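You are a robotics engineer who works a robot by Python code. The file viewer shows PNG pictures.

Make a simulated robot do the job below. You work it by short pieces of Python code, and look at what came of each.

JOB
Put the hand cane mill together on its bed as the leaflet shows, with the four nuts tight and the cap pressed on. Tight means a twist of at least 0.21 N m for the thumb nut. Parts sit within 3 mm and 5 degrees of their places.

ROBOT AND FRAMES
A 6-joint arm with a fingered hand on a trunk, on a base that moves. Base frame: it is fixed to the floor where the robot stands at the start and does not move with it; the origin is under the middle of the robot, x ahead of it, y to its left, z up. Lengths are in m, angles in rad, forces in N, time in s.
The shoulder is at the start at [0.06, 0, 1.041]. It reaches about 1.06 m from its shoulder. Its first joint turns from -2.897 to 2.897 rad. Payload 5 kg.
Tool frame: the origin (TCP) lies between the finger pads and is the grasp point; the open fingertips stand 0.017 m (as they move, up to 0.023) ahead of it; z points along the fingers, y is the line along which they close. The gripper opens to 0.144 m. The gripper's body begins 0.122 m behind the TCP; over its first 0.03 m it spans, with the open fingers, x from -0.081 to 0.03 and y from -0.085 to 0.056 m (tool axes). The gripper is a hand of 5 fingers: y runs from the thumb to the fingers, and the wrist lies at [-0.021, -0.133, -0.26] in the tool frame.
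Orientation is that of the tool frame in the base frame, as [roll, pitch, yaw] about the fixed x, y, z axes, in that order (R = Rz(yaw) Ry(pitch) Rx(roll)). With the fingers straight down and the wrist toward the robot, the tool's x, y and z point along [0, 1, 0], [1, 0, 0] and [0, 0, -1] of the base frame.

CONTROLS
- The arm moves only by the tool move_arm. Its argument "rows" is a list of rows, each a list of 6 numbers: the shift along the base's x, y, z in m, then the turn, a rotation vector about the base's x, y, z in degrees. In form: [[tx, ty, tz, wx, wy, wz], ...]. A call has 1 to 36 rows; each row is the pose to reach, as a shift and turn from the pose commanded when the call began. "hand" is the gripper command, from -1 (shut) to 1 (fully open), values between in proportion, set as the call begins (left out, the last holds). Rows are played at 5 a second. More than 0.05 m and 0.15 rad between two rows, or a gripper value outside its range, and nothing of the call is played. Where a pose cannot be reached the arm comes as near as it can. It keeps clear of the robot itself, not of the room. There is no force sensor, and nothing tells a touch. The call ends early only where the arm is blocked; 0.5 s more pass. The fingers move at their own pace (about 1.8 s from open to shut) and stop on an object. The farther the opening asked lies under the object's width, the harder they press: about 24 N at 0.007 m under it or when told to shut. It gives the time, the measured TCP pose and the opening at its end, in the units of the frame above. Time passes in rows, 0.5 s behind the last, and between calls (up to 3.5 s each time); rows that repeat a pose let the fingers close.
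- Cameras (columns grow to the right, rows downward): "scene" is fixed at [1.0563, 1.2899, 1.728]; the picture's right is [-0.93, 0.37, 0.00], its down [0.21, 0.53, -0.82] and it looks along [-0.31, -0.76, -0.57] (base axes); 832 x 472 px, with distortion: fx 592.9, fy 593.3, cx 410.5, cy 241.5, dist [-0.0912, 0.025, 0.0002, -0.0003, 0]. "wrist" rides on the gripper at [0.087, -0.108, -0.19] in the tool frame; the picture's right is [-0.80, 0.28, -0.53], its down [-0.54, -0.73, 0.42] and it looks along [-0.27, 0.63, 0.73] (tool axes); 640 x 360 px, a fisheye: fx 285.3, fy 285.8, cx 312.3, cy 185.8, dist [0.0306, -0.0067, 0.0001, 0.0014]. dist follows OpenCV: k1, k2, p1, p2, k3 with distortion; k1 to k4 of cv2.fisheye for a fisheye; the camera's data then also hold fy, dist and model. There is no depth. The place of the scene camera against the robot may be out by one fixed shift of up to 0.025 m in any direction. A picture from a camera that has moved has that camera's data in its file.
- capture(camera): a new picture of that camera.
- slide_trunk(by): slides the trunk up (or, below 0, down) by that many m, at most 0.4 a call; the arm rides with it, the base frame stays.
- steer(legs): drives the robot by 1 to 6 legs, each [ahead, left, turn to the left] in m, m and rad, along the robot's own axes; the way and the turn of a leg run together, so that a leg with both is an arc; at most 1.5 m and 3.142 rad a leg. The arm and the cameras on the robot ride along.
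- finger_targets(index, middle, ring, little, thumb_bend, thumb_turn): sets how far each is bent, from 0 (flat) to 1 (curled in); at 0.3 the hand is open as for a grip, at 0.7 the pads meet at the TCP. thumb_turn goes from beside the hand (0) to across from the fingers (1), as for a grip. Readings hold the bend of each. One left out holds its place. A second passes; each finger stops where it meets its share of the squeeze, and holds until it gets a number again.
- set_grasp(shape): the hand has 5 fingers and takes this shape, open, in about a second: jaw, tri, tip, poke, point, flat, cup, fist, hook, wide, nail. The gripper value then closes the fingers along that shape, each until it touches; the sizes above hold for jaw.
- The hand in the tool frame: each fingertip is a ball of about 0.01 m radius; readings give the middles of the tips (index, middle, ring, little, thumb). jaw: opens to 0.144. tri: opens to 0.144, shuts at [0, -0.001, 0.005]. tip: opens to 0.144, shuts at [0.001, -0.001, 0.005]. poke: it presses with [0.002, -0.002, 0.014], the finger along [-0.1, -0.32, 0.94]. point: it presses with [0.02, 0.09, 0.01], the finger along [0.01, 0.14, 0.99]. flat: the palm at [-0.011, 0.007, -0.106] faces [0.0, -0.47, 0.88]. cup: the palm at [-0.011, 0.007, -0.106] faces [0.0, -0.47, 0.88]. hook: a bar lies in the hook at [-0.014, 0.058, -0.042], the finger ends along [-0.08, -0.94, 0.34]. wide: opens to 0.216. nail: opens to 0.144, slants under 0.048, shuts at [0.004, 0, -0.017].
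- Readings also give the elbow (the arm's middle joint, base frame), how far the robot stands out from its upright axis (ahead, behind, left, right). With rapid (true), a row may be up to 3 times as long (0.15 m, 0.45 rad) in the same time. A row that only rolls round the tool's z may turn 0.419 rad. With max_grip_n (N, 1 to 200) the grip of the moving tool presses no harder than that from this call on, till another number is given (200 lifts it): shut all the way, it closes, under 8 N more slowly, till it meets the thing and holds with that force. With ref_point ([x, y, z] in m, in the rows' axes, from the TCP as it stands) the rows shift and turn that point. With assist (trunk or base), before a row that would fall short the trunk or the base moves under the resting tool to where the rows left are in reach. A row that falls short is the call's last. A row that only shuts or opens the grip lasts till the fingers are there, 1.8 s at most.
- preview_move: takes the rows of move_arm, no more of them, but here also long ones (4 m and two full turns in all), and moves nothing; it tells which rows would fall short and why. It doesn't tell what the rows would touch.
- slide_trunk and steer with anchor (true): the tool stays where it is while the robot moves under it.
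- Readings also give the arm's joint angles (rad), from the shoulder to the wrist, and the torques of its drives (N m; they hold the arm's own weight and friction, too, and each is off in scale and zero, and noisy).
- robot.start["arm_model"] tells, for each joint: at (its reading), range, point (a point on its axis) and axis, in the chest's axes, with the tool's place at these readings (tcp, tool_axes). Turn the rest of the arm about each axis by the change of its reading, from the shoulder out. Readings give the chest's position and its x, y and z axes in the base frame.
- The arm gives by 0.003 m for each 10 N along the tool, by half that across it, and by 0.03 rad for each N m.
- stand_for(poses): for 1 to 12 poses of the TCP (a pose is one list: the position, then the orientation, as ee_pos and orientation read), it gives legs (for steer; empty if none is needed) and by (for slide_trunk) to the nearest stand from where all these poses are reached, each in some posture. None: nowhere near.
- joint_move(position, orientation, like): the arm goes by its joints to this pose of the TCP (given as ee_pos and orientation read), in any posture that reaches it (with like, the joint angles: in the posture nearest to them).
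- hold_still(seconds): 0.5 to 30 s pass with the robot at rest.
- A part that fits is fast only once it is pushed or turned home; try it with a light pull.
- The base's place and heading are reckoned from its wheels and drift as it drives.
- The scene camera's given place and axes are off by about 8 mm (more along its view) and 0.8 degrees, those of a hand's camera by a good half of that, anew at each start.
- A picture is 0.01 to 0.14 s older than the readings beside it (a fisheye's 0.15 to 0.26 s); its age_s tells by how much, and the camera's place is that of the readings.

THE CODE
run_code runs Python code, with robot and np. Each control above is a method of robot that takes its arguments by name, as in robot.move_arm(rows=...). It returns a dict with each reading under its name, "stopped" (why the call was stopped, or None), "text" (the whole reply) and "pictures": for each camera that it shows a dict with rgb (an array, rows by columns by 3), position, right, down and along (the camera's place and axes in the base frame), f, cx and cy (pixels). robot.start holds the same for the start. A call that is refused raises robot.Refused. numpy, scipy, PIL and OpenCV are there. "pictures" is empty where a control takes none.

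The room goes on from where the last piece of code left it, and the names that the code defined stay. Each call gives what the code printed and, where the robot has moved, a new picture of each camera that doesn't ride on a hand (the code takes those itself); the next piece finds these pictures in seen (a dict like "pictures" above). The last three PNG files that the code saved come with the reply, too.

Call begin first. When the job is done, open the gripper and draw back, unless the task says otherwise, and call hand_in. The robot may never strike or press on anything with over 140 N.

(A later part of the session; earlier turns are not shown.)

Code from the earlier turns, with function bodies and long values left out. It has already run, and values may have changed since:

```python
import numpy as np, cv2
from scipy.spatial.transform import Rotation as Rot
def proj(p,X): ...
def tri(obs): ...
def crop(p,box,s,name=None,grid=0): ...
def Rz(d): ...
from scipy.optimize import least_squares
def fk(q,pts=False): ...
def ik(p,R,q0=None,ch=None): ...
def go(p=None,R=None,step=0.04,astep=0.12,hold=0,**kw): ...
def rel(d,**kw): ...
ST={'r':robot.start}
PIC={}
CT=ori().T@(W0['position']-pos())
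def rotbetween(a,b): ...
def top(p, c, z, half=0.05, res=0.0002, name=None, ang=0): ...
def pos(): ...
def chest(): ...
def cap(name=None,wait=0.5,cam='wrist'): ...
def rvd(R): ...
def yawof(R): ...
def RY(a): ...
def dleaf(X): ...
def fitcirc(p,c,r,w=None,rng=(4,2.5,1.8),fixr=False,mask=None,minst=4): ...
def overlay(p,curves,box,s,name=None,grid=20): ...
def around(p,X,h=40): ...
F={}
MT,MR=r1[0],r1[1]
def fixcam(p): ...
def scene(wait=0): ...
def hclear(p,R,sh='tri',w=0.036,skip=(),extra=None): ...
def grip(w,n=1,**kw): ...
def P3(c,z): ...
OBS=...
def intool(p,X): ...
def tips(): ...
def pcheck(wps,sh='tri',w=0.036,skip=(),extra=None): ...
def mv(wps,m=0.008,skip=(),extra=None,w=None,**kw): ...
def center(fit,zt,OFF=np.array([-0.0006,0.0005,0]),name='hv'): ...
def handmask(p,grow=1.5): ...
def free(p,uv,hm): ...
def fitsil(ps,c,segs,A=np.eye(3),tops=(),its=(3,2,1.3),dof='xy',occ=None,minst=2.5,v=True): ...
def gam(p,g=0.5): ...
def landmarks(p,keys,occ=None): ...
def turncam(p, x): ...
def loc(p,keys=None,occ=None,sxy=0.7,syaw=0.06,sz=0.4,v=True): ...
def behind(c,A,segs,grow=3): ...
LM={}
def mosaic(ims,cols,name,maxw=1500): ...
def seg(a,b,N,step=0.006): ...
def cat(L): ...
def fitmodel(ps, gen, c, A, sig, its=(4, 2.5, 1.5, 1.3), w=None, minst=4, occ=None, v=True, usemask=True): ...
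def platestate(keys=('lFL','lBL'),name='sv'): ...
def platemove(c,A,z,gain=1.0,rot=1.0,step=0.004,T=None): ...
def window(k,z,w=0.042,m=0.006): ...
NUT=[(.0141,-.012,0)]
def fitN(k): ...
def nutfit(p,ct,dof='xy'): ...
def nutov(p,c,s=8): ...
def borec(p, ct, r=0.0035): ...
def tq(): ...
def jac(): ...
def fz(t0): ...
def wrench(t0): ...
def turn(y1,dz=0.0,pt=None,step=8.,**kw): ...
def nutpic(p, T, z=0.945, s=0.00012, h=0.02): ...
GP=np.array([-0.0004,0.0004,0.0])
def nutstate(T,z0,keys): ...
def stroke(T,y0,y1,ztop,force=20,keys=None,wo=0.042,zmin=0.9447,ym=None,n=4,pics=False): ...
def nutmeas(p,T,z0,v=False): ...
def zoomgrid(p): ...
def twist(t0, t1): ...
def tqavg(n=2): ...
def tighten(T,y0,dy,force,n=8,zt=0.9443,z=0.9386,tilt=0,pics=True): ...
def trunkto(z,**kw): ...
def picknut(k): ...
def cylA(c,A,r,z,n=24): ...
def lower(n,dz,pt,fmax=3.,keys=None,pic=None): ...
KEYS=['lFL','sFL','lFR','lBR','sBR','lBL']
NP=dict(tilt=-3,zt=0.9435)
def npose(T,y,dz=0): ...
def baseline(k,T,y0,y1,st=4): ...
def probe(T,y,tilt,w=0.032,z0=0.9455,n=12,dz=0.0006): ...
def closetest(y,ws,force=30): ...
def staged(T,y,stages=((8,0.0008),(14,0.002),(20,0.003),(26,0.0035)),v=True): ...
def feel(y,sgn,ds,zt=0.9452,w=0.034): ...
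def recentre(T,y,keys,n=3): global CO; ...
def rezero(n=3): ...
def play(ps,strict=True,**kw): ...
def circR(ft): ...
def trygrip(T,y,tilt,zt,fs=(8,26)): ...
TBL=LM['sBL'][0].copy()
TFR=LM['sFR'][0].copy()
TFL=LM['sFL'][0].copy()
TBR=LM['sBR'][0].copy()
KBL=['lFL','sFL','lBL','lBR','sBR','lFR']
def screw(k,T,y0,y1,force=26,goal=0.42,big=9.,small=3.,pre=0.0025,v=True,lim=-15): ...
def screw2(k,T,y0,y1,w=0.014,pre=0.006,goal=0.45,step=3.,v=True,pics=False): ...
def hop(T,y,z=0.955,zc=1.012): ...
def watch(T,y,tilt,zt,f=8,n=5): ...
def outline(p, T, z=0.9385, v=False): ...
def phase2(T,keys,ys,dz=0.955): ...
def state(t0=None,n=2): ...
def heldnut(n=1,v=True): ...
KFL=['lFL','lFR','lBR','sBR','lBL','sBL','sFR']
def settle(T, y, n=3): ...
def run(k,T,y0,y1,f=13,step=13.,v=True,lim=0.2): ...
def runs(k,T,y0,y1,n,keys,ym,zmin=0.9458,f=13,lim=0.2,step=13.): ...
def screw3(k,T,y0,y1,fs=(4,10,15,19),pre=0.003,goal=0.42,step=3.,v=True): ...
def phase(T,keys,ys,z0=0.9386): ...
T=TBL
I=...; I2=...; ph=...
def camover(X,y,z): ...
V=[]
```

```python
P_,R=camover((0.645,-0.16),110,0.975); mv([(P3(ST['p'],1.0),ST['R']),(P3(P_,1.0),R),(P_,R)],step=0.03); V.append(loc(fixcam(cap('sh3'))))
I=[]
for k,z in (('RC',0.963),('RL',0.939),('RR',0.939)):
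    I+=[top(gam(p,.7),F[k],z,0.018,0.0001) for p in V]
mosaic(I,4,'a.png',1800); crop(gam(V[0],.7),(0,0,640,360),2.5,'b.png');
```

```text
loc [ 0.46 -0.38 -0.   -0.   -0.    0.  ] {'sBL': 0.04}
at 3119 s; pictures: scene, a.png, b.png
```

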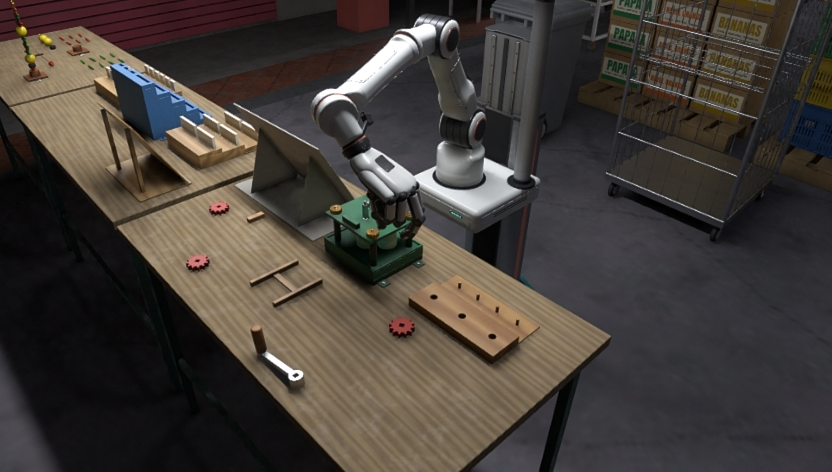

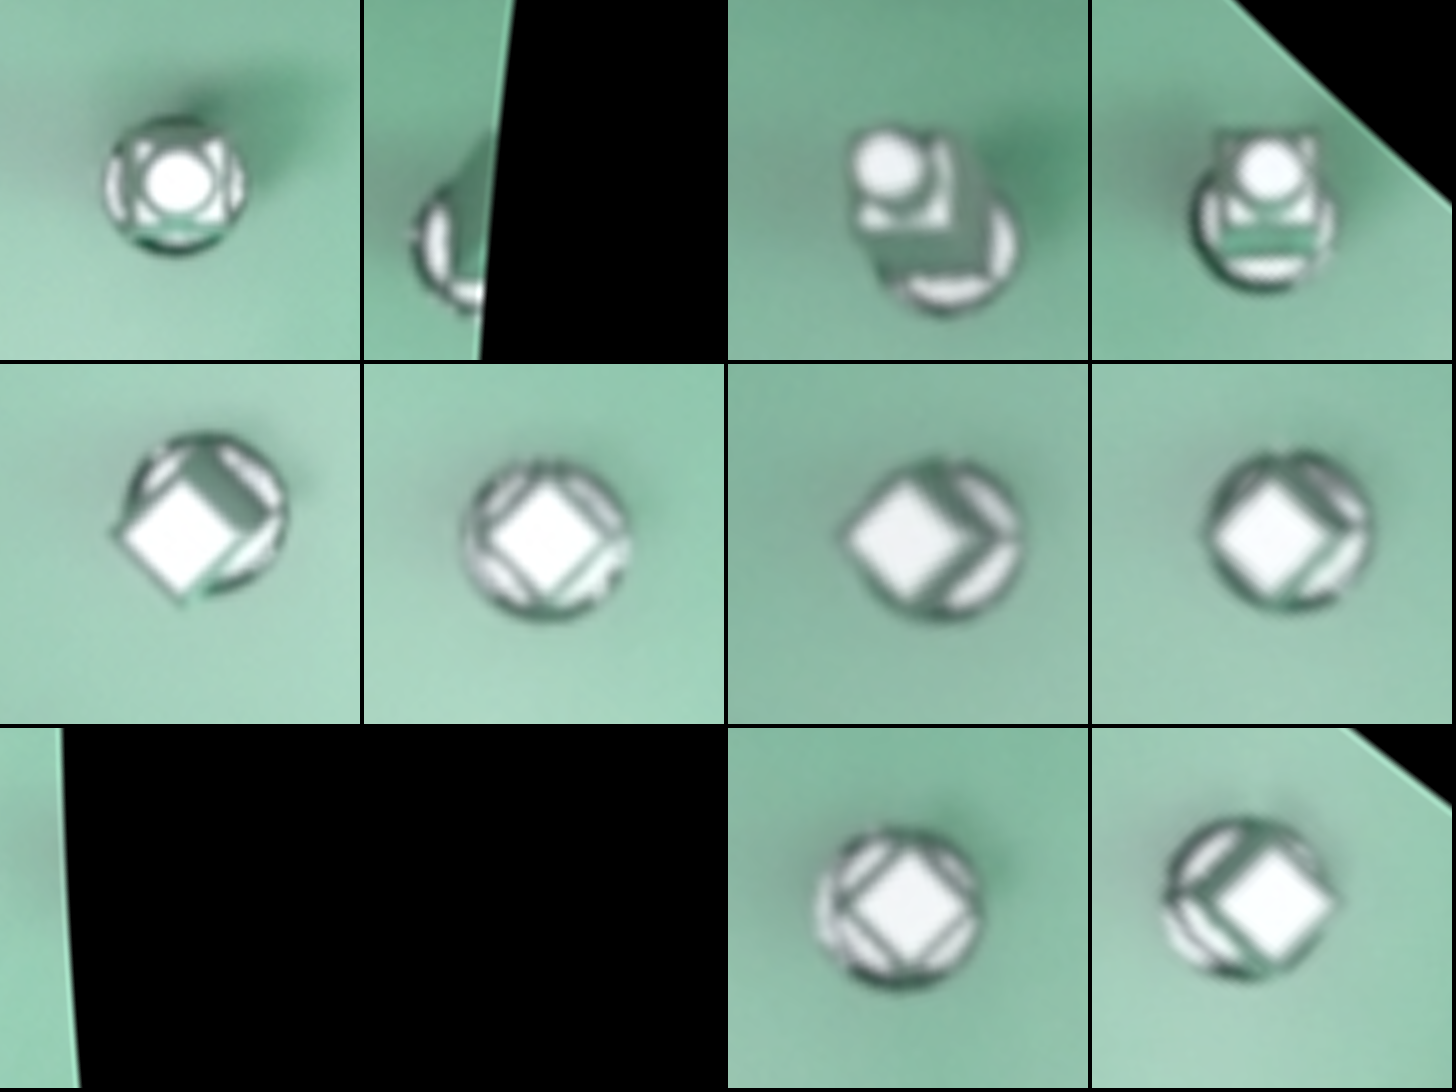

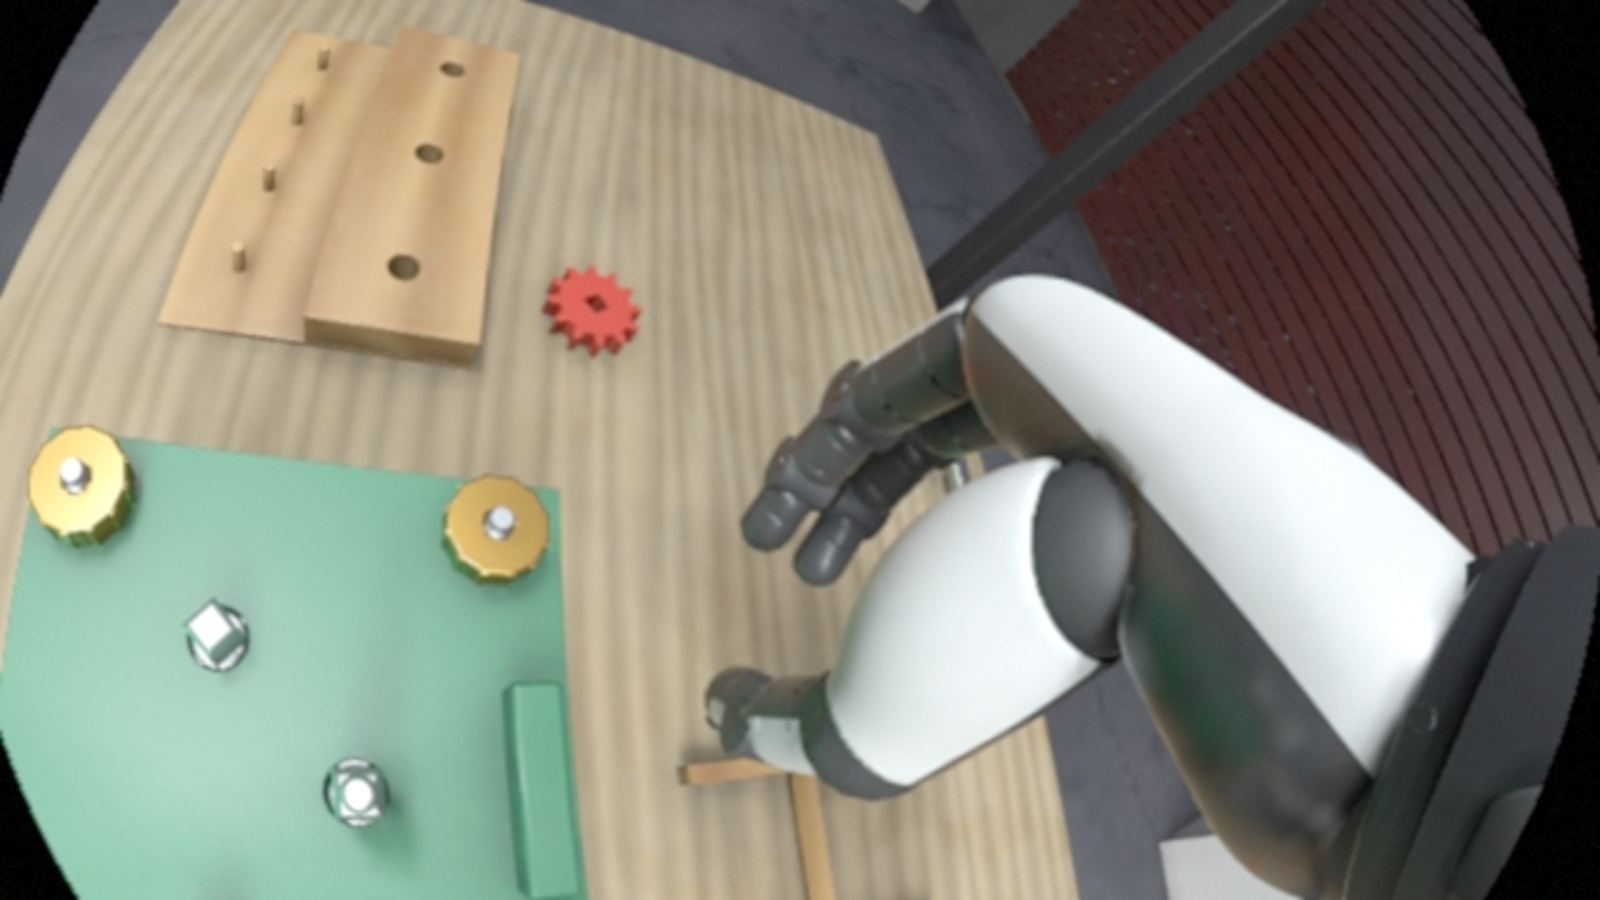

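```python
def gensq(a,n=0.0012):
    def g(p,c,A):
        h=a/2; L=[]
        for i in range(4):
            R=Rz(90*i); L.append(seg(R@[h,-h*.75,0],R@[h,h*.75,0],R@[1,0,0],n))
        return cat(L)
    return g
SQ={}
for k,z,a0,ids in (('RL',0.939,45,(0,1,2,3)),('RR',0.939,45,(2,3)),('RC',0.963,0,(0,2,3))):
    res=[]
    for i in ids:
        c,A,pts=fitmodel(V[i],gensq(0.009),P3(F[k],z),Rz(a0),[2,2,.01,.01,.01,10],its=(2,1.5,1.2),w=(-.6,-.2,-.4),v=False); res.append((*c[:2],rvd(A)[2]))
    print(k,np.round(res,4).tolist())
    c,A,pts=fitmodel([V[i] for i in ids],gensq(0.009),P3(F[k],z),Rz(a0),[2,2,3,.01,.01,10],its=(2,1.5,1.2),w=(-.6,-.2,-.4)); SQ[k]=(c,rvd(A)[2])
for i in (0,2,3): print(fitcirc(V[i],P3(F['RC'],0.974),0.0032,(-.6,-.2,-.4),rng=(2,1.5,1.2)))
print(tri([(V[i],proj(V[i],fitcirc(V[i],P3(F['RC'],0.974),0.0032,(-.6,-.2,-.4),rng=(2,1.5,1.2))[0])) for i in (0,2,3)]))
O0=dict(OBS)
OBS['gearC']=('c',F['RC'],0.0305,0.92,0.939); OBS['gearL']=('c',F['RL'],0.0305,0.92,0.939); OBS['gearR']=('c',F['RR'],0.0305,0.92,0.939)
for k,sk in (('RC',('gear',)),('RL',('gearL',)),('RR',('gearR',))):
    print(k,[(y,)+hclear(P3(F[k],0.9455),RY(y),'tri',0.064,('top','bed','table')+sk) for y in range(-135,136,15)])
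OBS.clear(); OBS.update(O0)
c,Cx=chest()
for y in range(-150,-40,10):
    q,e=ik(P3(F['gA'],0.8175),RY(y),q0=[0.4,0.9,0,1.2,-0.8,1.3,1.4],ch=(P3(c,1.178),Cx)); _,_,P=fk(q,True); P=P@Cx.T+P3(c,1.178); A=np.vstack([np.linspace(P[3],P[5],12),np.linspace(P[5],P[6],3)])
    print(y,round(e,4),q.round(2),round(float(dleaf(A).min()-0.06),3),hclear(P3(F['gA'],0.8175),RY(y),'tri',0.075,('table','gA')))
```

```text
RL [[0.6293, -0.1212, 37.8954], [0.6284, -0.1212, 43.3106], [0.629, -0.1208, 48.711], [0.6293, -0.1207, 48.3653]]
  fit [ 0.6291 -0.1203  0.9365] rot [-0.    0.   42.35] res 0.35 n 70
RR [[0.6274, -0.1965, 42.9625], [0.6281, -0.1962, 46.1807]]
  fit [ 0.628  -0.1974  0.9318] rot [ 0.   -0.   45.02] res 0.37 n 35
RC [[0.6675, -0.1594, -0.6863], [0.6664, -0.1595, -0.5727], [0.667, -0.1595, 2.4099]]
  fit [ 0.6667 -0.1594  0.9617] rot [ 0.    0.   -0.06] res 0.40 n 45
(array([ 0.6667, -0.1595,  0.974 ]), np.float64(0.0027510608643389048), 0.10549370112881454, 1.0)
(array([ 0.6664, -0.1593,  0.974 ]), np.float64(0.002784174671050134), 0.11212013026038098, 1.0)
(array([ 0.6667, -0.1593,  0.974 ]), np.float64(0.00263848461448098), 0.09092974270422247, 0.9791666666666666)
(array([ 0.6666, -0.1594,  0.9736]), [array([-0.2, -0.3]), array([0.2, 0.2]), array([-0.1, -0.1])])
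RC [(-135, -0.0033, 'RRs'), (-120, -0.0092, 'RRs'), (-105, -0.0036, 'RRs'), (-90, 0.0074, 'RRs'), (-75, 0.0074, 'RLs'), (-60, -0.0031, 'RLs'), (-45, -0.008, 'RLs'), (-30, -0.0091, 'rib'), (-15, -0.0091, 'rib'), (0, -0.0094, 'rib'), (15, -0.0094, 'rib'), (30, -0.0094, 'rib'), (45, -0.0089, 'RRs'), (60, -0.0025, 'RRs'), (75, 0.0047, 'nBL'), (90, 0.0075, 'RLs'), (105, -0.0033, 'RLs'), (120, -0.008, 'RLs'), (135, -0.0029, 'RLs')]
RL [(-135, 0.0017, 'gearR'), (-120, -0.006, 'gearR'), (-105, -0.0087, 'gearR'), (-90, -0.0105, 'gearC'), (-75, -0.0115, 'gearC'), (-60, -0.0173, 'RCs'), (-45, -0.0115, 'gearC'), (-30, -0.0174, 'RCs'), (-15, -0.0115, 'gearC'), (0, -0.0104, 'gearC'), (15, -0.0029, 'gearC'), (30, 0.0066, 'nBL'), (45, 0.007, 'nBL'), (60, 0.0023, 'gearR'), (75, -0.0055, 'gearR'), (90, -0.0086, 'gearR'), (105, -0.01, 'gearC'), (120, -0.0115, 'gearC'), (135, -0.0193, 'RCs')]
RR [(-135, -0.0187, 'RCs'), (-120, -0.0115, 'gearC'), (-105, -0.01, 'gearC'), (-90, -0.0086, 'gearL'), (-75, -0.0052, 'gearL'), (-60, 0.0027, 'gearL'), (-45, 0.0106, 'nBR'), (-30, 0.0069, 'gearC'), (-15, -0.0042, 'gearC'), (0, -0.011, 'gearC'), (15, -0.0115, 'gearC'), (30, -0.0174, 'RCs'), (45, -0.0115, 'gearC'), (60, -0.0169, 'RCs'), (75, -0.0115, 'gearC'), (90, -0.01, 'gearC'), (105, -0.0086, 'gearL'), (120, -0.0062, 'gearL'), (135, 0.0012, 'gearL')]
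-150 0.0235 [ 0.35  1.58  0.    0.21 -1.19  2.07  1.58] -0.01 (0.0339, 'sup2')
-140 0.0117 [ 0.34  1.59  0.    0.21 -1.22  2.02  1.47] -0.013 (0.0406, 'sup2')
-130 0.0 [ 0.33  1.52  0.    0.34 -1.2   1.88  1.43] -0.002 (0.0358, 'sup2')
-120 0.0 [ 0.32  1.32  0.    0.72 -1.12  1.56  1.55] 0.028 (0.0291, 'sup2')
-110 0.0 [ 0.33  1.21  0.    0.92 -1.1   1.35  1.57] 0.034 (0.0272, 'sup2')
-100 0.0 [ 0.33  1.14  0.    1.07 -1.11  1.15  1.57] 0.032 (0.0301, 'sup2')
-90 0.0 [ 0.35  1.07  0.    1.2  -1.13  0.97  1.56] 0.027 (0.0361, 'sup2')
-80 0.0 [ 0.37  1.02  0.    1.3  -1.15  0.8   1.53] 0.016 (0.0386, 'sup2')
-70 0.0 [ 0.39  0.98  0.    1.38 -1.18  0.63  1.5 ] 0.005 (0.0271, 'leaf')
-60 0.0 [ 0.43  0.95  0.    1.43 -1.2   0.47  1.44] -0.008 (0.0078, 'leaf')
-50 0.0 [ 0.46  0.94  0.    1.47 -1.17  0.31  1.33] -0.016 (-0.0087, 'leaf')
at 3119 s; pictures: none, as the robot has not moved
```

```python
F['RL']=P3((0.629,-0.121),0.939); F['RR']=P3((0.6278,-0.1964),0.939); F['RC']=P3((0.6666,-0.1594),0.963)
for k in ('RL','RR','RC'): OBS[k+'s']=('c',F[k].copy(),0.008,0.8,0.975 if k=='RC' else 0.94)
P_,R=camover(F['gC'],30,0.84); wps=[(P3(ST['p'],1.0),ST['R']),(P3(P_,1.0),R),(P_,R)]; print(P_,pcheck(wps,'tri',0.042)); mv(wps,step=0.03)
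p=fixcam(cap('gCv'))
mosaic([top(gam(p,.7),F['gC'],0.8115,0.04,0.0001),top(gam(PIC['gBv'],.7),F['gB'],0.8115,0.04,0.0001)],2,'a.png',1700); crop(gam(p,.7),(0,0,640,360),2,'b.png');
```

```text
[0.9238 0.0776 0.84  ] ((0.0225, 'table'), 0.0, 0.189, 0.67, 1.4, array([-0.4 ,  0.84,  0.  ,  1.09, -0.04,  0.67, -0.39]))
at 3124 s; pictures: scene, a.png, b.png
```

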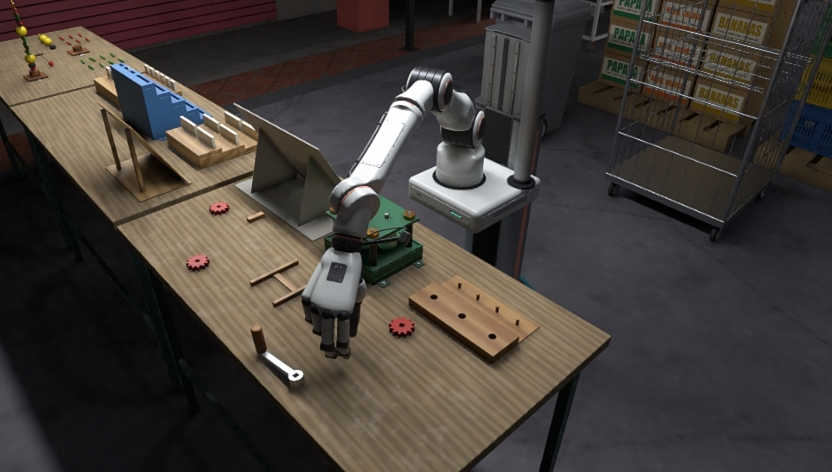

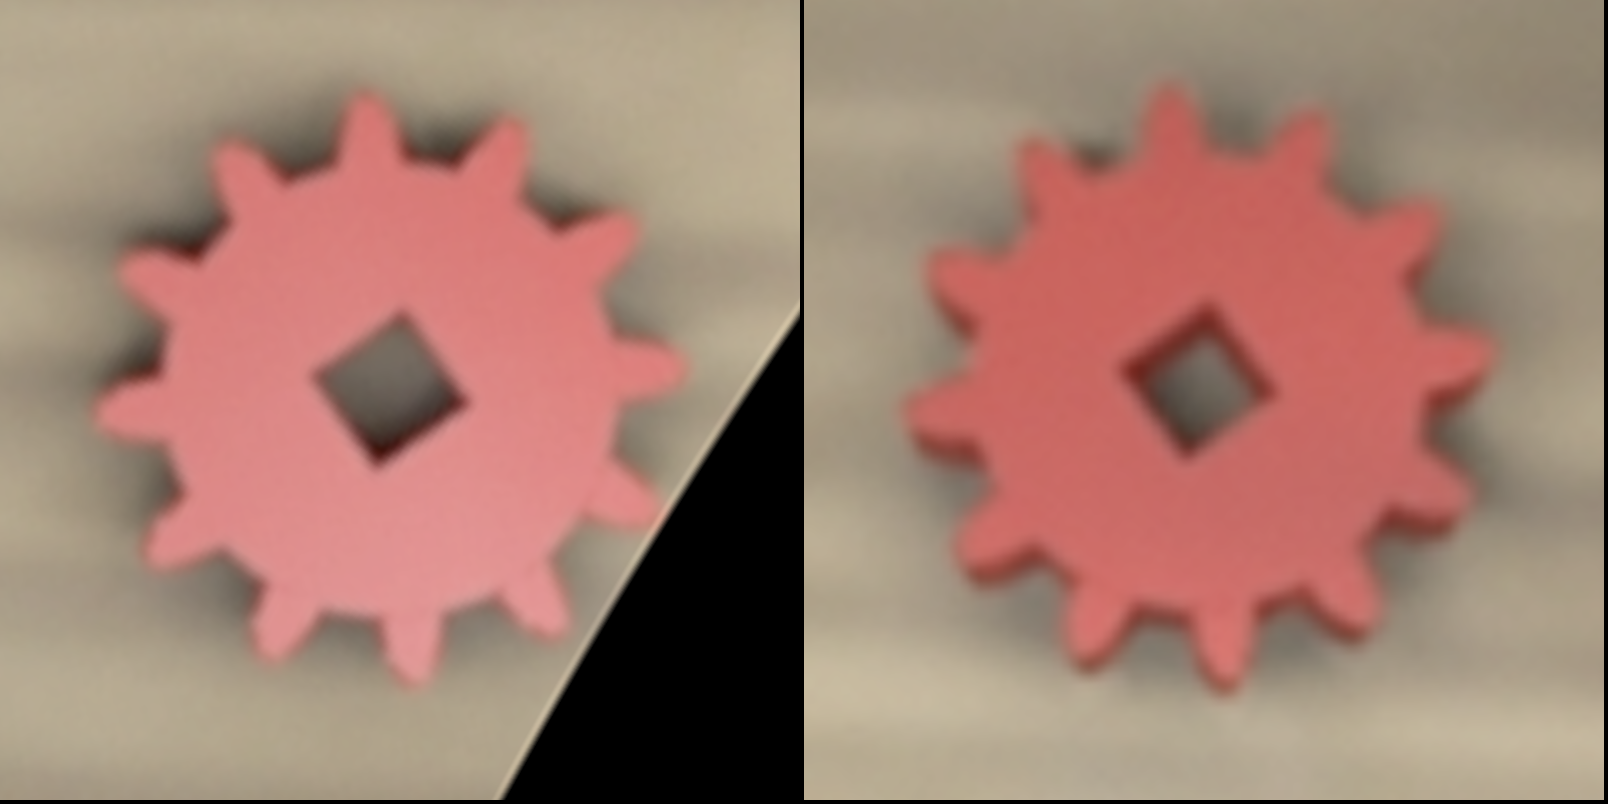

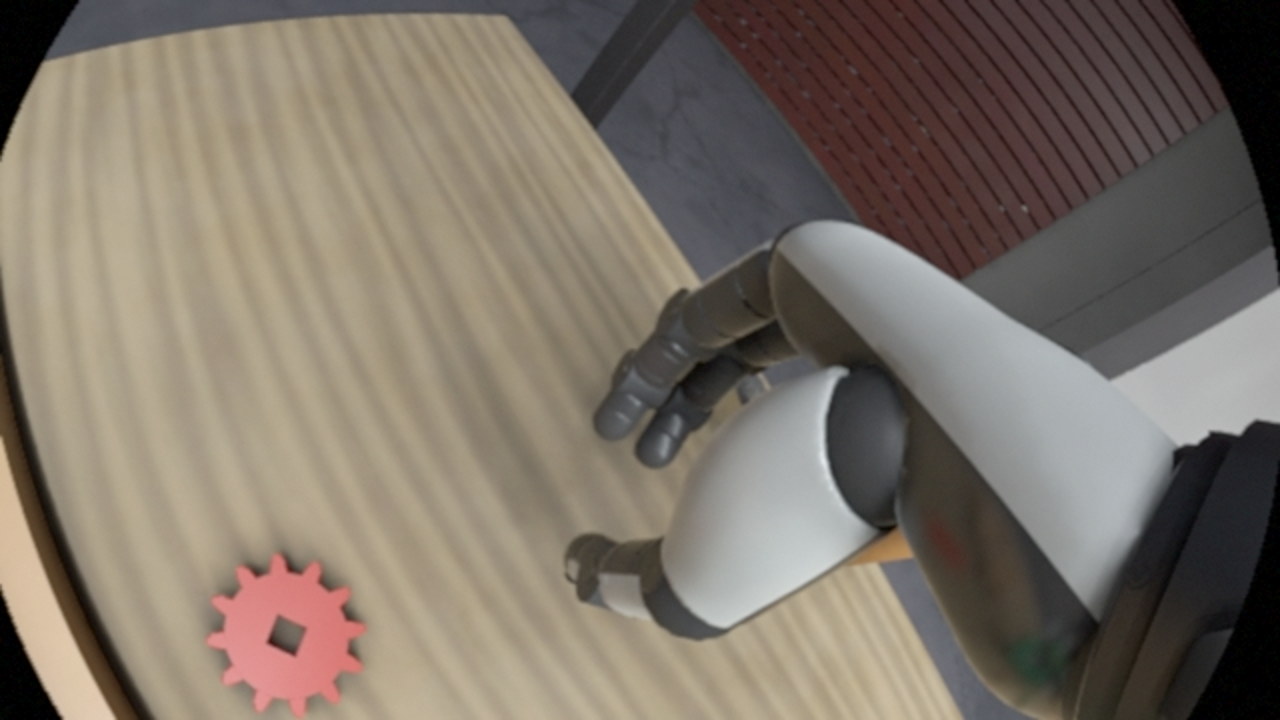

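```python
GT=dict(root=0.0230,tip=0.0302,w0=0.0033,w1=0.0027,w2=0.0012,hole=0.0112,h=0.012)
def gearpts(hole=True):
    L=[]
    for i in range(12):
        R=Rz(30*i)
        for s_ in (1,-1):
            for (r0,w0),(r1,w1) in (((GT['root'],GT['w0']),(0.0268,GT['w1'])),((0.0268,GT['w1']),(GT['tip'],GT['w2']))):
                a=np.array([r0,s_*w0,0]); b=np.array([r1,s_*w1,0]); t=(b-a)/np.linalg.norm(b-a); n=np.array([-t[1],t[0],0])*s_
                L.append(((R@((a+b)/2))[None],(R@n)[None],(R@t)[None]))
        for da in (12.5,17.5):
            N=Rz(30*i+da)@[1.,0,0]; L.append(((N*GT['root'])[None],N[None],np.cross([0,0,1],N)[None]))
    if hole:
        h=GT['hole']/2
        for i in range(4):
            R=Rz(90*i); L.append(seg(R@[h,-h*.7,0],R@[h,h*.7,0],R@[-1,0,0],0.0018))
    return cat(L)
GPTS=gearpts()
def gengear(p,c,A):
    P_,N,T_=GPTS; X=P_@A.T+c; v=p['position']-X; v/=np.linalg.norm(v,axis=1)[:,None]; f=((N@A.T)*v).sum(1)
    k=(f<0.03)|(f>0.25)        # back-facing edges, or edges above a clearly seen side
    return P_[k],N[k],T_[k]
def gearfit(ps,c,ang,sig=(3,3,.01,.01,.01,5),its=(3,2,1.4,1.2),v=True,A=None):
    return fitmodel(ps,gengear,c,Rz(ang) if A is None else A,sig,its=its,w=(-1,0,0) if False else None,minst=4,v=v)
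def gearov(p,c,A,s=5,h=52): return overlay(gam(p,.7),[GPTS[0]@A.T+c],around(p,c,h),s,grid=0)
c,A,pts=gearfit(p,P3((0.785,0.1007),0.8115),34.5); F['gC']=c; ANG={'gC':rvd(A)[2]}; I=[gearov(p,c,A)]
c2,A2,pts=gearfit(PIC['gBv'],P3((1.0099,-0.4320),0.8115),35); F['gB']=c2; ANG['gB']=rvd(A2)[2]; I.append(gearov(PIC['gBv'],c2,A2))
y=ANG['gC']+15; grip(0.075,1)
mv([(P3(ST['p'],0.875),ST['R']),(P3(c,0.875),RY(y)),(P3(c,0.845),RY(y))],w=0.075,step=0.025)
p2=fixcam(cap('hv')); s=scene()
c3,A3,pts=gearfit([p,p2,s],c,ANG['gC'],sig=(3,3,3,.01,.01,5)); c3,A3,pts=gearfit(p2,c,ANG['gC']); I.append(gearov(p2,c3,A3)); mosaic(I,3,'a.png',1700)
```

```text
fit [0.785  0.1009 0.8115] rot [-0.    0.   34.55] res 0.31 n 84
  fit [ 1.0096 -0.432   0.8115] rot [-0.  -0.  35.9] res 0.10 n 51
  fit [0.7851 0.1008 0.8116] rot [ 0.    0.   34.73] res 0.30 n 211
  fit [0.7852 0.1009 0.8115] rot [ 0.    0.   34.86] res 0.19 n 72
at 3128 s; pictures: scene, a.png
```

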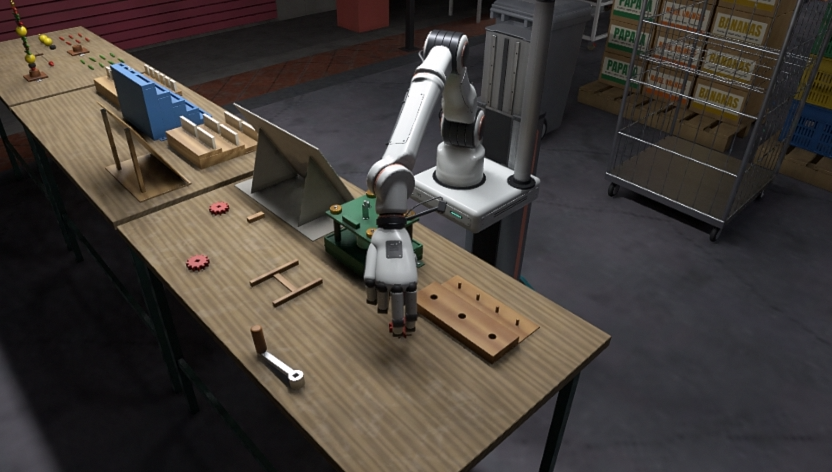

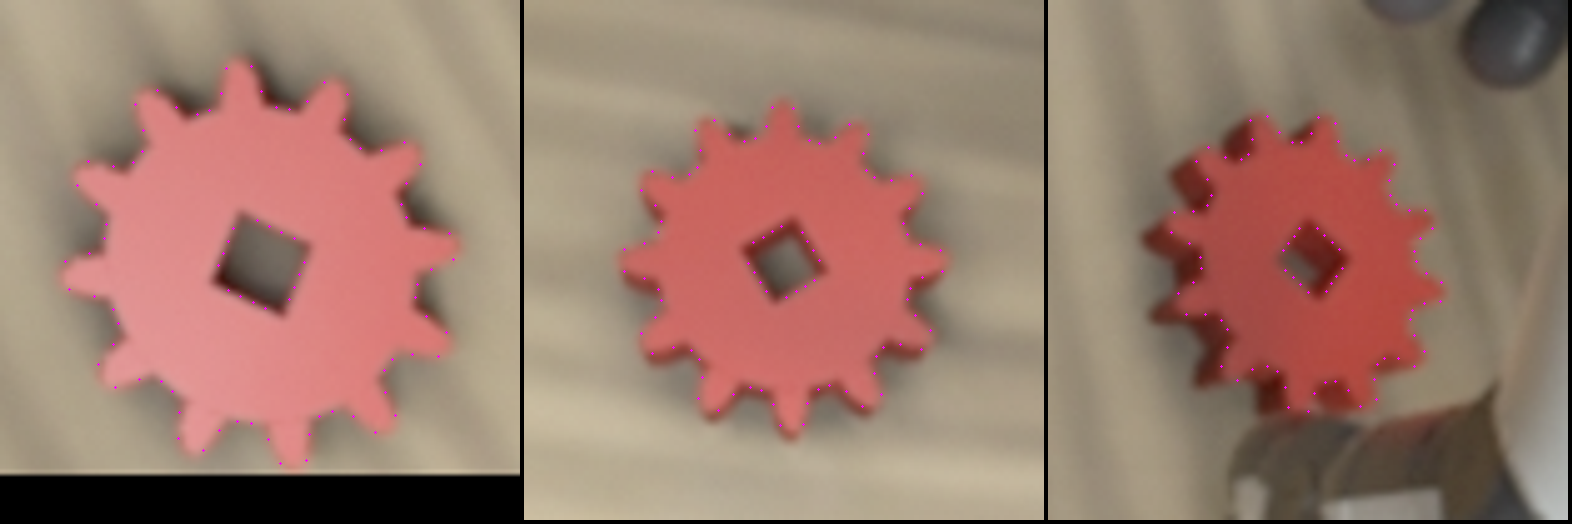

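```python
def fitG(k):
    def f(p):
        c,A,pts=gearfit(p,F[k],ANG[k],v=False); ANG[k]=rvd(A)[2]; return c
    return f
OFFG=np.array([0.0,-0.0015,0])
print(tips()); grip(0.066,2); print(tips())
p,c,d=center(fitG('gC'),0.824,OFFG); F['gC']=c; rel(d,step=0.008)
p,c,d=center(fitG('gC'),0.822,OFFG); rel(d,step=0.008); t0=tqavg()
for i in range(7):
    rel([0,0,-0.001]); f=fz(t0); print('%.4f %.4f %.1f'%(ST['p'][2],pos()[2],f))
    if f>2.5: break
rel([0,0,0.003]); p=fixcam(cap('hv')); c,A,pts=gearfit(p,F['gC'],ANG['gC']); print(intool(p,c)*1e3,yawof(p['tR'])); gearov(p,c,A,6,65).save('a.png')
```

```text
[[12.3, 47.9, 4.8], [-11.7, 48.3, 6.3], [-1.1, -48.5, 3.3]]
[[11.8, 42.8, 4.7], [-11.9, 42.9, 5.4], [0.2, -44.2, 3.8]]
  part [0.7852 0.101  0.8115] in tool [-0.6  0.3 33.2] move [  1.6   0.9 -20.7]
  part [0.7853 0.1008 0.8115] in tool [ 0.7 -1.7 12.3] move [-0.6  0.3 -1.8]
0.8215 0.8210 -0.0
0.8205 0.8208 0.2
0.8195 0.8203 -0.4
0.8185 0.8190 -0.1
0.8175 0.8168 -0.3
0.8165 0.8167 -0.1
0.8155 0.8164 1.5
  fit [0.7855 0.101  0.8115] rot [ 0.    0.   34.79] res 0.21 n 78
[-0.5655 -0.8206  7.2358] 49.49980781175277
at 3136 s; pictures: scene, a.png
```

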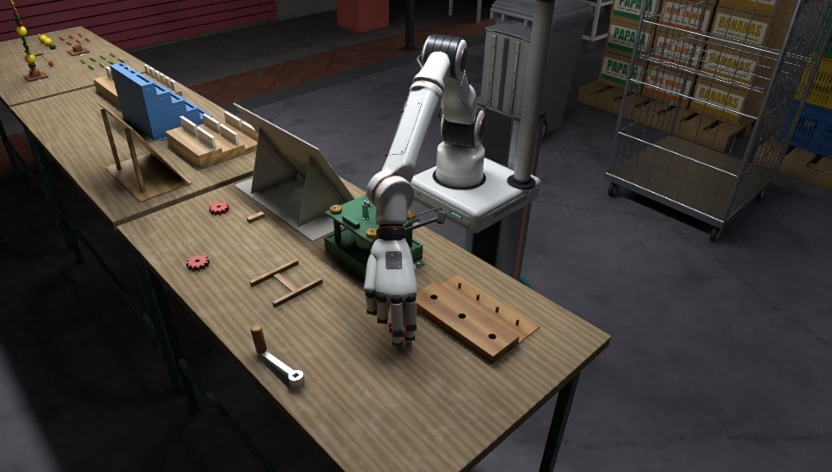

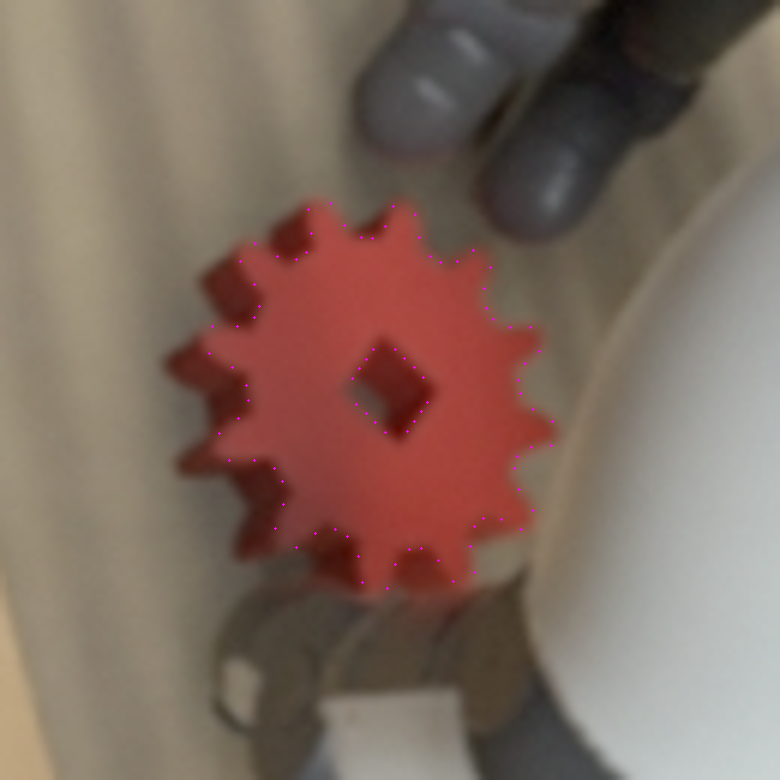

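```python
def gearinhand(gt,Ag,keys=None,sig=(2,2,0.7,3,3,4),v=True,name='sv'):
    p=fixcam(cap(name))
    if keys: p=loc(p,keys,v=v,occ=behind(p['tp']+p['tR']@gt,np.eye(3),[(0.031,-0.012,0)]))
    c,A,pts=gearfit(p,p['tp']+p['tR']@gt,0,sig=sig,A=p['tR']@Ag,v=False)
    g2=intool(p,c); A2=p['tR'].T@A
    if v: print('  gear in tool',(g2*1e3).round(2),'world tilt',rvd(A@Rz(-np.degrees(np.arctan2(A[1,0],A[0,0]))))[:2].round(1),'angle %.1f'%(np.degrees(np.arctan2(A[1,0],A[0,0]))%90),'w',ST['r']['width'])
    return p,c,A,g2,A2
def closegear(k):
    p,c,d=center(fitG(k),0.8176,OFFG); rel(d*0.9,step=0.008)
    p,c,d=center(fitG(k),0.8176,OFFG)
    if np.linalg.norm(d)>0.001: rel(d*0.7,step=0.008); p,c,d=center(fitG(k),0.8176,OFFG)
    gt=intool(p,c); Ag=p['tR'].T@Rz(ANG[k])
    grip(0,1,max_grip_n=5); grip(0,1,max_grip_n=9); print(ST['r']['width'],tips())
    p,c,A,gt,Ag=gearinhand(gt,Ag); I=[gearov(p,c,A)]
    rel([0,0,0.032],step=0.008); OBS.pop(k,None); print(ST['r']['width'],tips())
    p,c,A,gt,Ag=gearinhand(gt,Ag); I.append(gearov(p,c,A)); s=scene(); I.append(overlay(gam(s,.7),[GPTS[0]@A.T+c],around(s,c,26),10)); mosaic(I,3,'a.png',1700)
    return gt,Ag
gt,Ag=closegear('gC')
```

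```text
part [0.7853 0.101  0.8115] in tool [-0.4 -0.9  7.2] move [ 0.7  0.2 -1.1]
  part [0.7858 0.1012 0.8115] in tool [-0.2 -2.   6.2] move [-0.2 -0.5 -0.1]
0.0468 [[11.7, 30.9, 5.1], [-12.0, 29.2, 5.5], [0.2, -40.5, 3.7]]
  gear in tool [ 0.04 -3.21  6.35] world tilt [0.8 0.7] angle 35.6 w 0.0468
0.0468 [[11.7, 30.9, 5.1], [-12.6, 31.1, 6.0], [0.2, -40.5, 3.7]]
  gear in tool [-0.14 -3.25  6.64] world tilt [1.5 2.2] angle 36.4 w 0.0468
at 3142 s; pictures: scene, a.png
```

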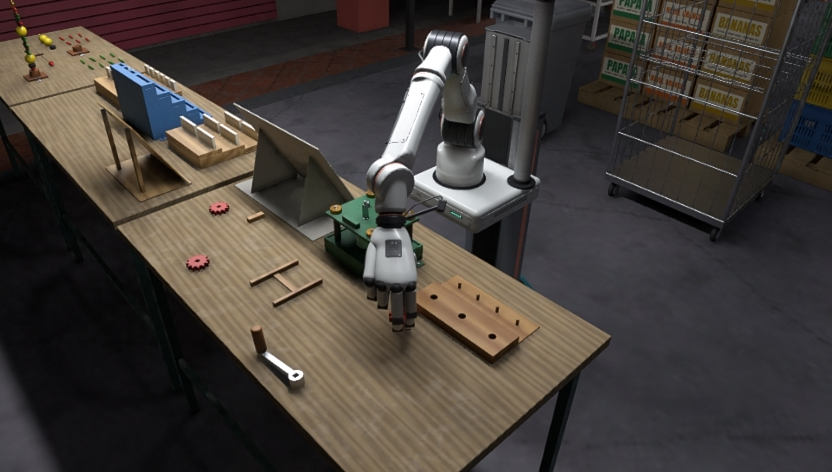

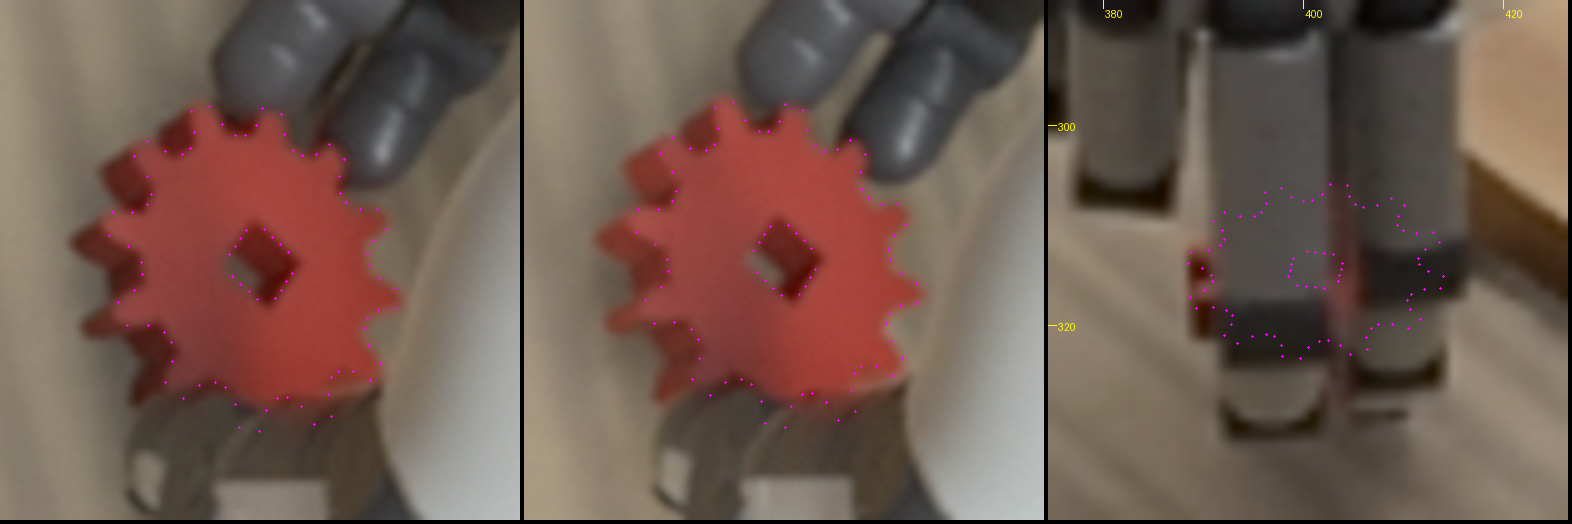

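```python
ALLK=list(LM)
def gearpose(T,zb,ang,gt,Ag,yaw,tiltgain=1.0):
    # tool pose that puts the gear's bottom centre at (T, zb), level, hole at ang (mod 90), near this yaw
    A=RY(yaw)@Ag; a=np.degrees(np.arctan2(A[1,0],A[0,0])); da=(ang-a+45)%90-45
    R=Rz(da)@RY(yaw); A=R@Ag; Rt=Rot.from_rotvec(Rot.from_matrix(rotbetween(A[:,2],np.array([0,0,1.]))).as_rotvec()*tiltgain).as_matrix(); R=Rt@R
    gb=gt-Ag[:,2]*0.012
    return P3(T,zb)-R@gb,R
def meanpose(L):
    return np.mean([l[0] for l in L],0),Rot.from_matrix([l[1] for l in L]).mean().as_matrix()
def gextra(gt): return np.array([[gt[0]+0.026*np.cos(a),gt[1]+0.026*np.sin(a),gt[2]+0.006,0.006] for a in np.linspace(0,2*np.pi,16,endpoint=False)])
T=F['RC']; P_,R=gearpose(T,1.0,0,gt,Ag,-77); print(yawof(R))
wps=[(P3(ST['p'],1.02),RY(45)),((0.72,-0.05,1.035),RY(-20)),(P_+[0,0,0.01],R),(P_,R)]
print(pcheck(wps,'tri',0.047,extra=gextra(gt))); mv(wps,extra=gextra(gt),step=0.03,astep=0.1)
L=[]; I=[]
for dz in (0,-0.008,-0.016):
    go(P_+[0,0,dz],R); p,c,A,g2,A2=gearinhand(gt,Ag,ALLK); L.append((g2,A2)); I.append(gearov(p,c,A))
gt,Ag=meanpose(L); s=scene(); I.append(overlay(gam(s,.7),[GPTS[0]@A.T+c],around(s,c,26),10)); I.append(crop(gam(p,.7),(0,0,640,360),1.5)); mosaic(I,3,'a.png',1700)
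```

```text
-76.82464826165105
((0.0286, 'RCs'), 0.0, 0.225, 0.6, 1.73, array([-0.5 ,  0.16,  0.  ,  1.66, -1.22,  1.9 ,  1.29]))
  loc [ 0.03  0.58 -0.21 -0.06  0.01  0.  ] {'lBL': 0.47, 'sBL': 0.33}
  gear in tool [ 0.07 -3.19  6.76] world tilt [-0.8  0.4] angle 0.7 w 0.0474
  loc [-0.3  -0.1   0.01 -0.    0.01  0.  ] {'lBL': 0.03}
  gear in tool [ 0.11 -3.26  6.85] world tilt [0. 1.] angle 0.5 w 0.0474
  loc [-1.41  0.95 -0.01 -0.01 -0.06 -0.01] {'lBL': 0.75, 'sBL': 0.61}
  gear in tool [ 0.01 -3.14  7.07] world tilt [0.  0.9] angle 0.4 w 0.0474
at 3152 s; pictures: scene, a.png
```

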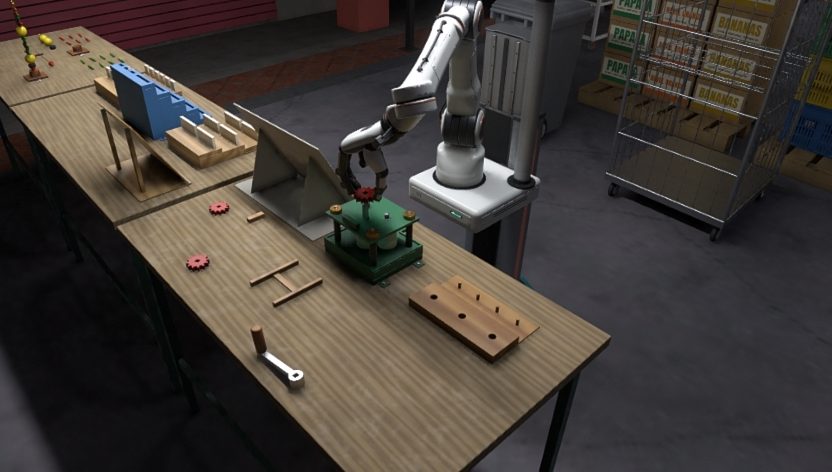

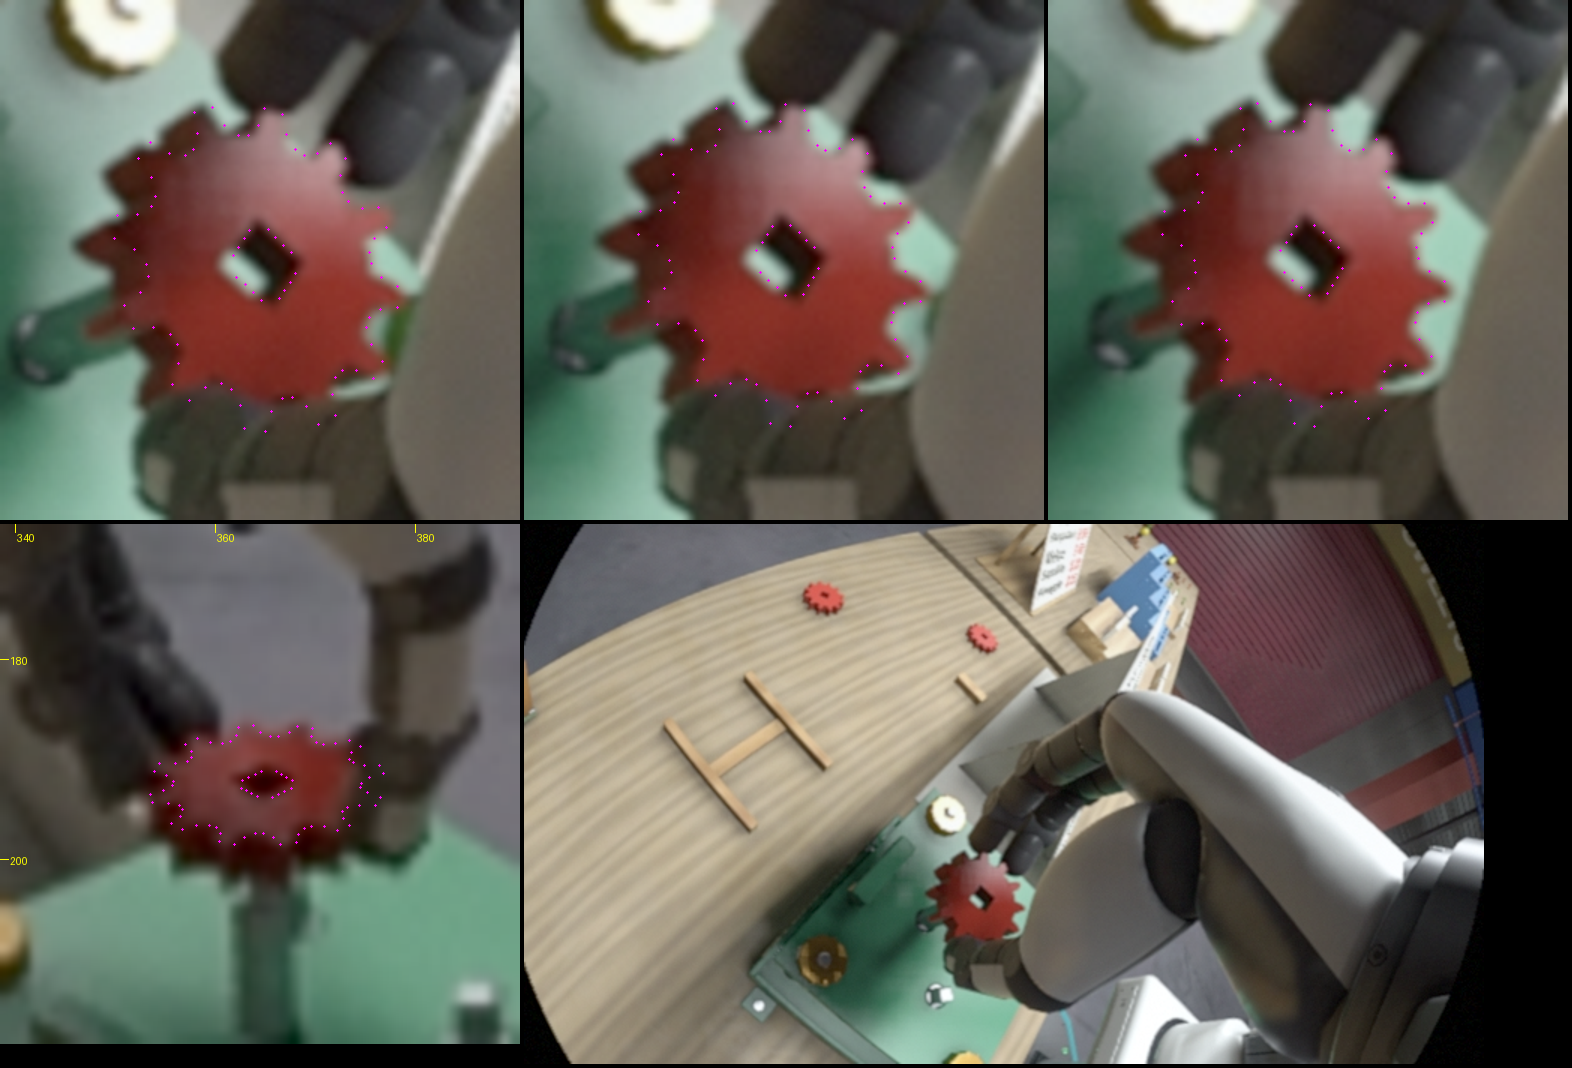

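```python
NUTS={'BL':TBL,'FL':TFL,'FR':TFR,'BR':TBR}
def loc2(p,occs=(),v=True,lugs=('lFL','lBL','lFR','lBR'),sxy=0.8):
    hm=handmask(p); oc=lambda p_,X,uv:np.array([any(o(p_,x,u) for o in occs) for x,u in zip(X,uv)],bool)
    L=[l+(0.25,) for l in landmarks(p,lugs,(lambda p_,x,u:any(o(p_,x,u) for o in occs)))]
    for k,T_ in NUTS.items():
        c0=P3(T_,0.9385); uv=proj(p,c0)
        if not(12<uv[1]<345) or np.hypot(uv[0]-312,uv[1]-186)>285 or uv[0]>430 or not free(p,uv[None],(hm[0],hm[1]+10))[0] or any(o(p,c0,uv) for o in occs): continue
        try: c,A,pts=fitsil(p,c0,NUT,occ=oc,v=False,its=(2.5,1.6,1.3),minst=4)
        except Exception: continue
        if len(pts[0])>22: L.append((k,c0,proj(p,c),0.3))
    if not L: print('  no landmarks'); return p
    X=np.array([l[1] for l in L]); U=np.array([l[2] for l in L]); W=np.array([l[3] for l in L])[:,None]; sg=np.array([sxy,sxy,0.4,0.06,0.06,0.06])
    s=least_squares(lambda x:np.r_[((proj(turncam(p,x),X)-U)/W).ravel(),x/sg],np.zeros(6),loss='soft_l1',f_scale=1.5)
    if v: print('  loc',s.x[:3].round(2),{l[0]:np.hypot(*(s.fun[2*i:2*i+2]*l[3])).round(2).item() for i,l in enumerate(L)})
    return turncam(p,s.x)
GOCC=[]
def gearstate(v=True,sig=(1,1,0.4,1.5,1.5,2)):
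    p=fixcam(cap('sv')); p=loc2(p,[behind(p['tp']+p['tR']@gt,np.eye(3),[(0.031,-0.012,0)])]+GOCC,v=v)
    c,A,pts=gearfit(p,p['tp']+p['tR']@gt,0,sig=sig,A=p['tR']@Ag,v=False,its=(2,1.4,1.2))
    return p,c,A
def gearalign(T,zb,ang,n=4,tol=0.0004):
    for i in range(n):
        p,c,A=gearstate(); b=c-A[:,2]*0.012; e=P3(T,zb)-b; a=(np.degrees(np.arctan2(A[1,0],A[0,0]))-ang+45)%90-45
        print('  bottom',b,'off',(e*1e3).round(2),'tilt',(A[:2,2]*57.3).round(1),'angle err %.1f'%a,'in tool',(intool(p,c)*1e3).round(1))
        if np.hypot(e[0],e[1])<tol and abs(e[2])<0.001 and abs(a)<1: break
        if i<n-1:
            gb=gt-Ag[:,2]*0.012; X=ST['p']+ST['R']@gb; R=Rz(-a*0.8)@ST['R']; go(X+e*(1 if np.linalg.norm(e)>0.0015 else 0.75)-R@gb,R,step=0.006)
    return p,c,A
go(*gearpose(T,0.978,0,gt,Ag,-77),step=0.006)
p,c,A=gearalign(T,0.977,0)
pic=lambda:crop(gam(fixcam(cap('sv',wait=0)),.6),(262,205,352,290),3.9)
f,ims=lower(5,0.0022,gt-Ag[:,2]*0.012,fmax=2.0,pic=pic)
p,c,A=gearalign(T,0.9655,0); ims.append(pic()); mosaic(ims,5,'a.png',1800)
```

```text
loc [0.25 0.17 0.18] {'lBL': 0.21, 'BL': 0.24, 'BR': 0.32}
  bottom [ 0.6662 -0.1585  0.9789] off [ 0.37 -0.87 -1.93] tilt [ 0.8 -0.1] angle err 0.3 in tool [ 0.2 -3.2  7. ]
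  loc [ 0.5  -0.23  0.15] {'lBL': 0.2, 'BL': 0.31, 'BR': 0.26}
  bottom [ 0.6664 -0.1594  0.9768] off [0.17 0.05 0.23] tilt [1. 0.] angle err -0.4 in tool [ 0.2 -3.2  7. ]
  pt [ 0.6667 -0.1594  0.9743] f -0.2 [[11.7, 30.9, 5.1], [-11.7, 30.2, 4.8], [-0.1, -39.1, 4.2]]
  pt [ 0.6651 -0.1588  0.9714] f -0.5 [[11.7, 30.9, 5.1], [-11.7, 30.2, 4.8], [1.5, -39.4, 3.6]]
  pt [ 0.6671 -0.1605  0.9699] f 1.1 [[11.7, 30.9, 5.1], [-11.7, 30.2, 4.8], [1.5, -39.4, 3.6]]
  pt [ 0.6666 -0.1589  0.9681] f 0.5 [[11.7, 30.9, 5.1], [-11.7, 30.2, 4.8], [1.5, -39.4, 3.6]]
  pt [ 0.6672 -0.1589  0.9654] f 0.4 [[11.7, 30.9, 5.1], [-11.7, 30.2, 4.8], [1.5, -39.4, 3.6]]
  loc [-0.43 -0.29  0.15] {'lBL': 0.18, 'BL': 0.35, 'BR': 0.21}
  bottom [ 0.6668 -0.1591  0.9654] off [-0.21 -0.29  0.15] tilt [0.8 0.1] angle err -0.2 in tool [ 0.2 -3.1  7. ]
at 3158 s; pictures: scene, a.png
```

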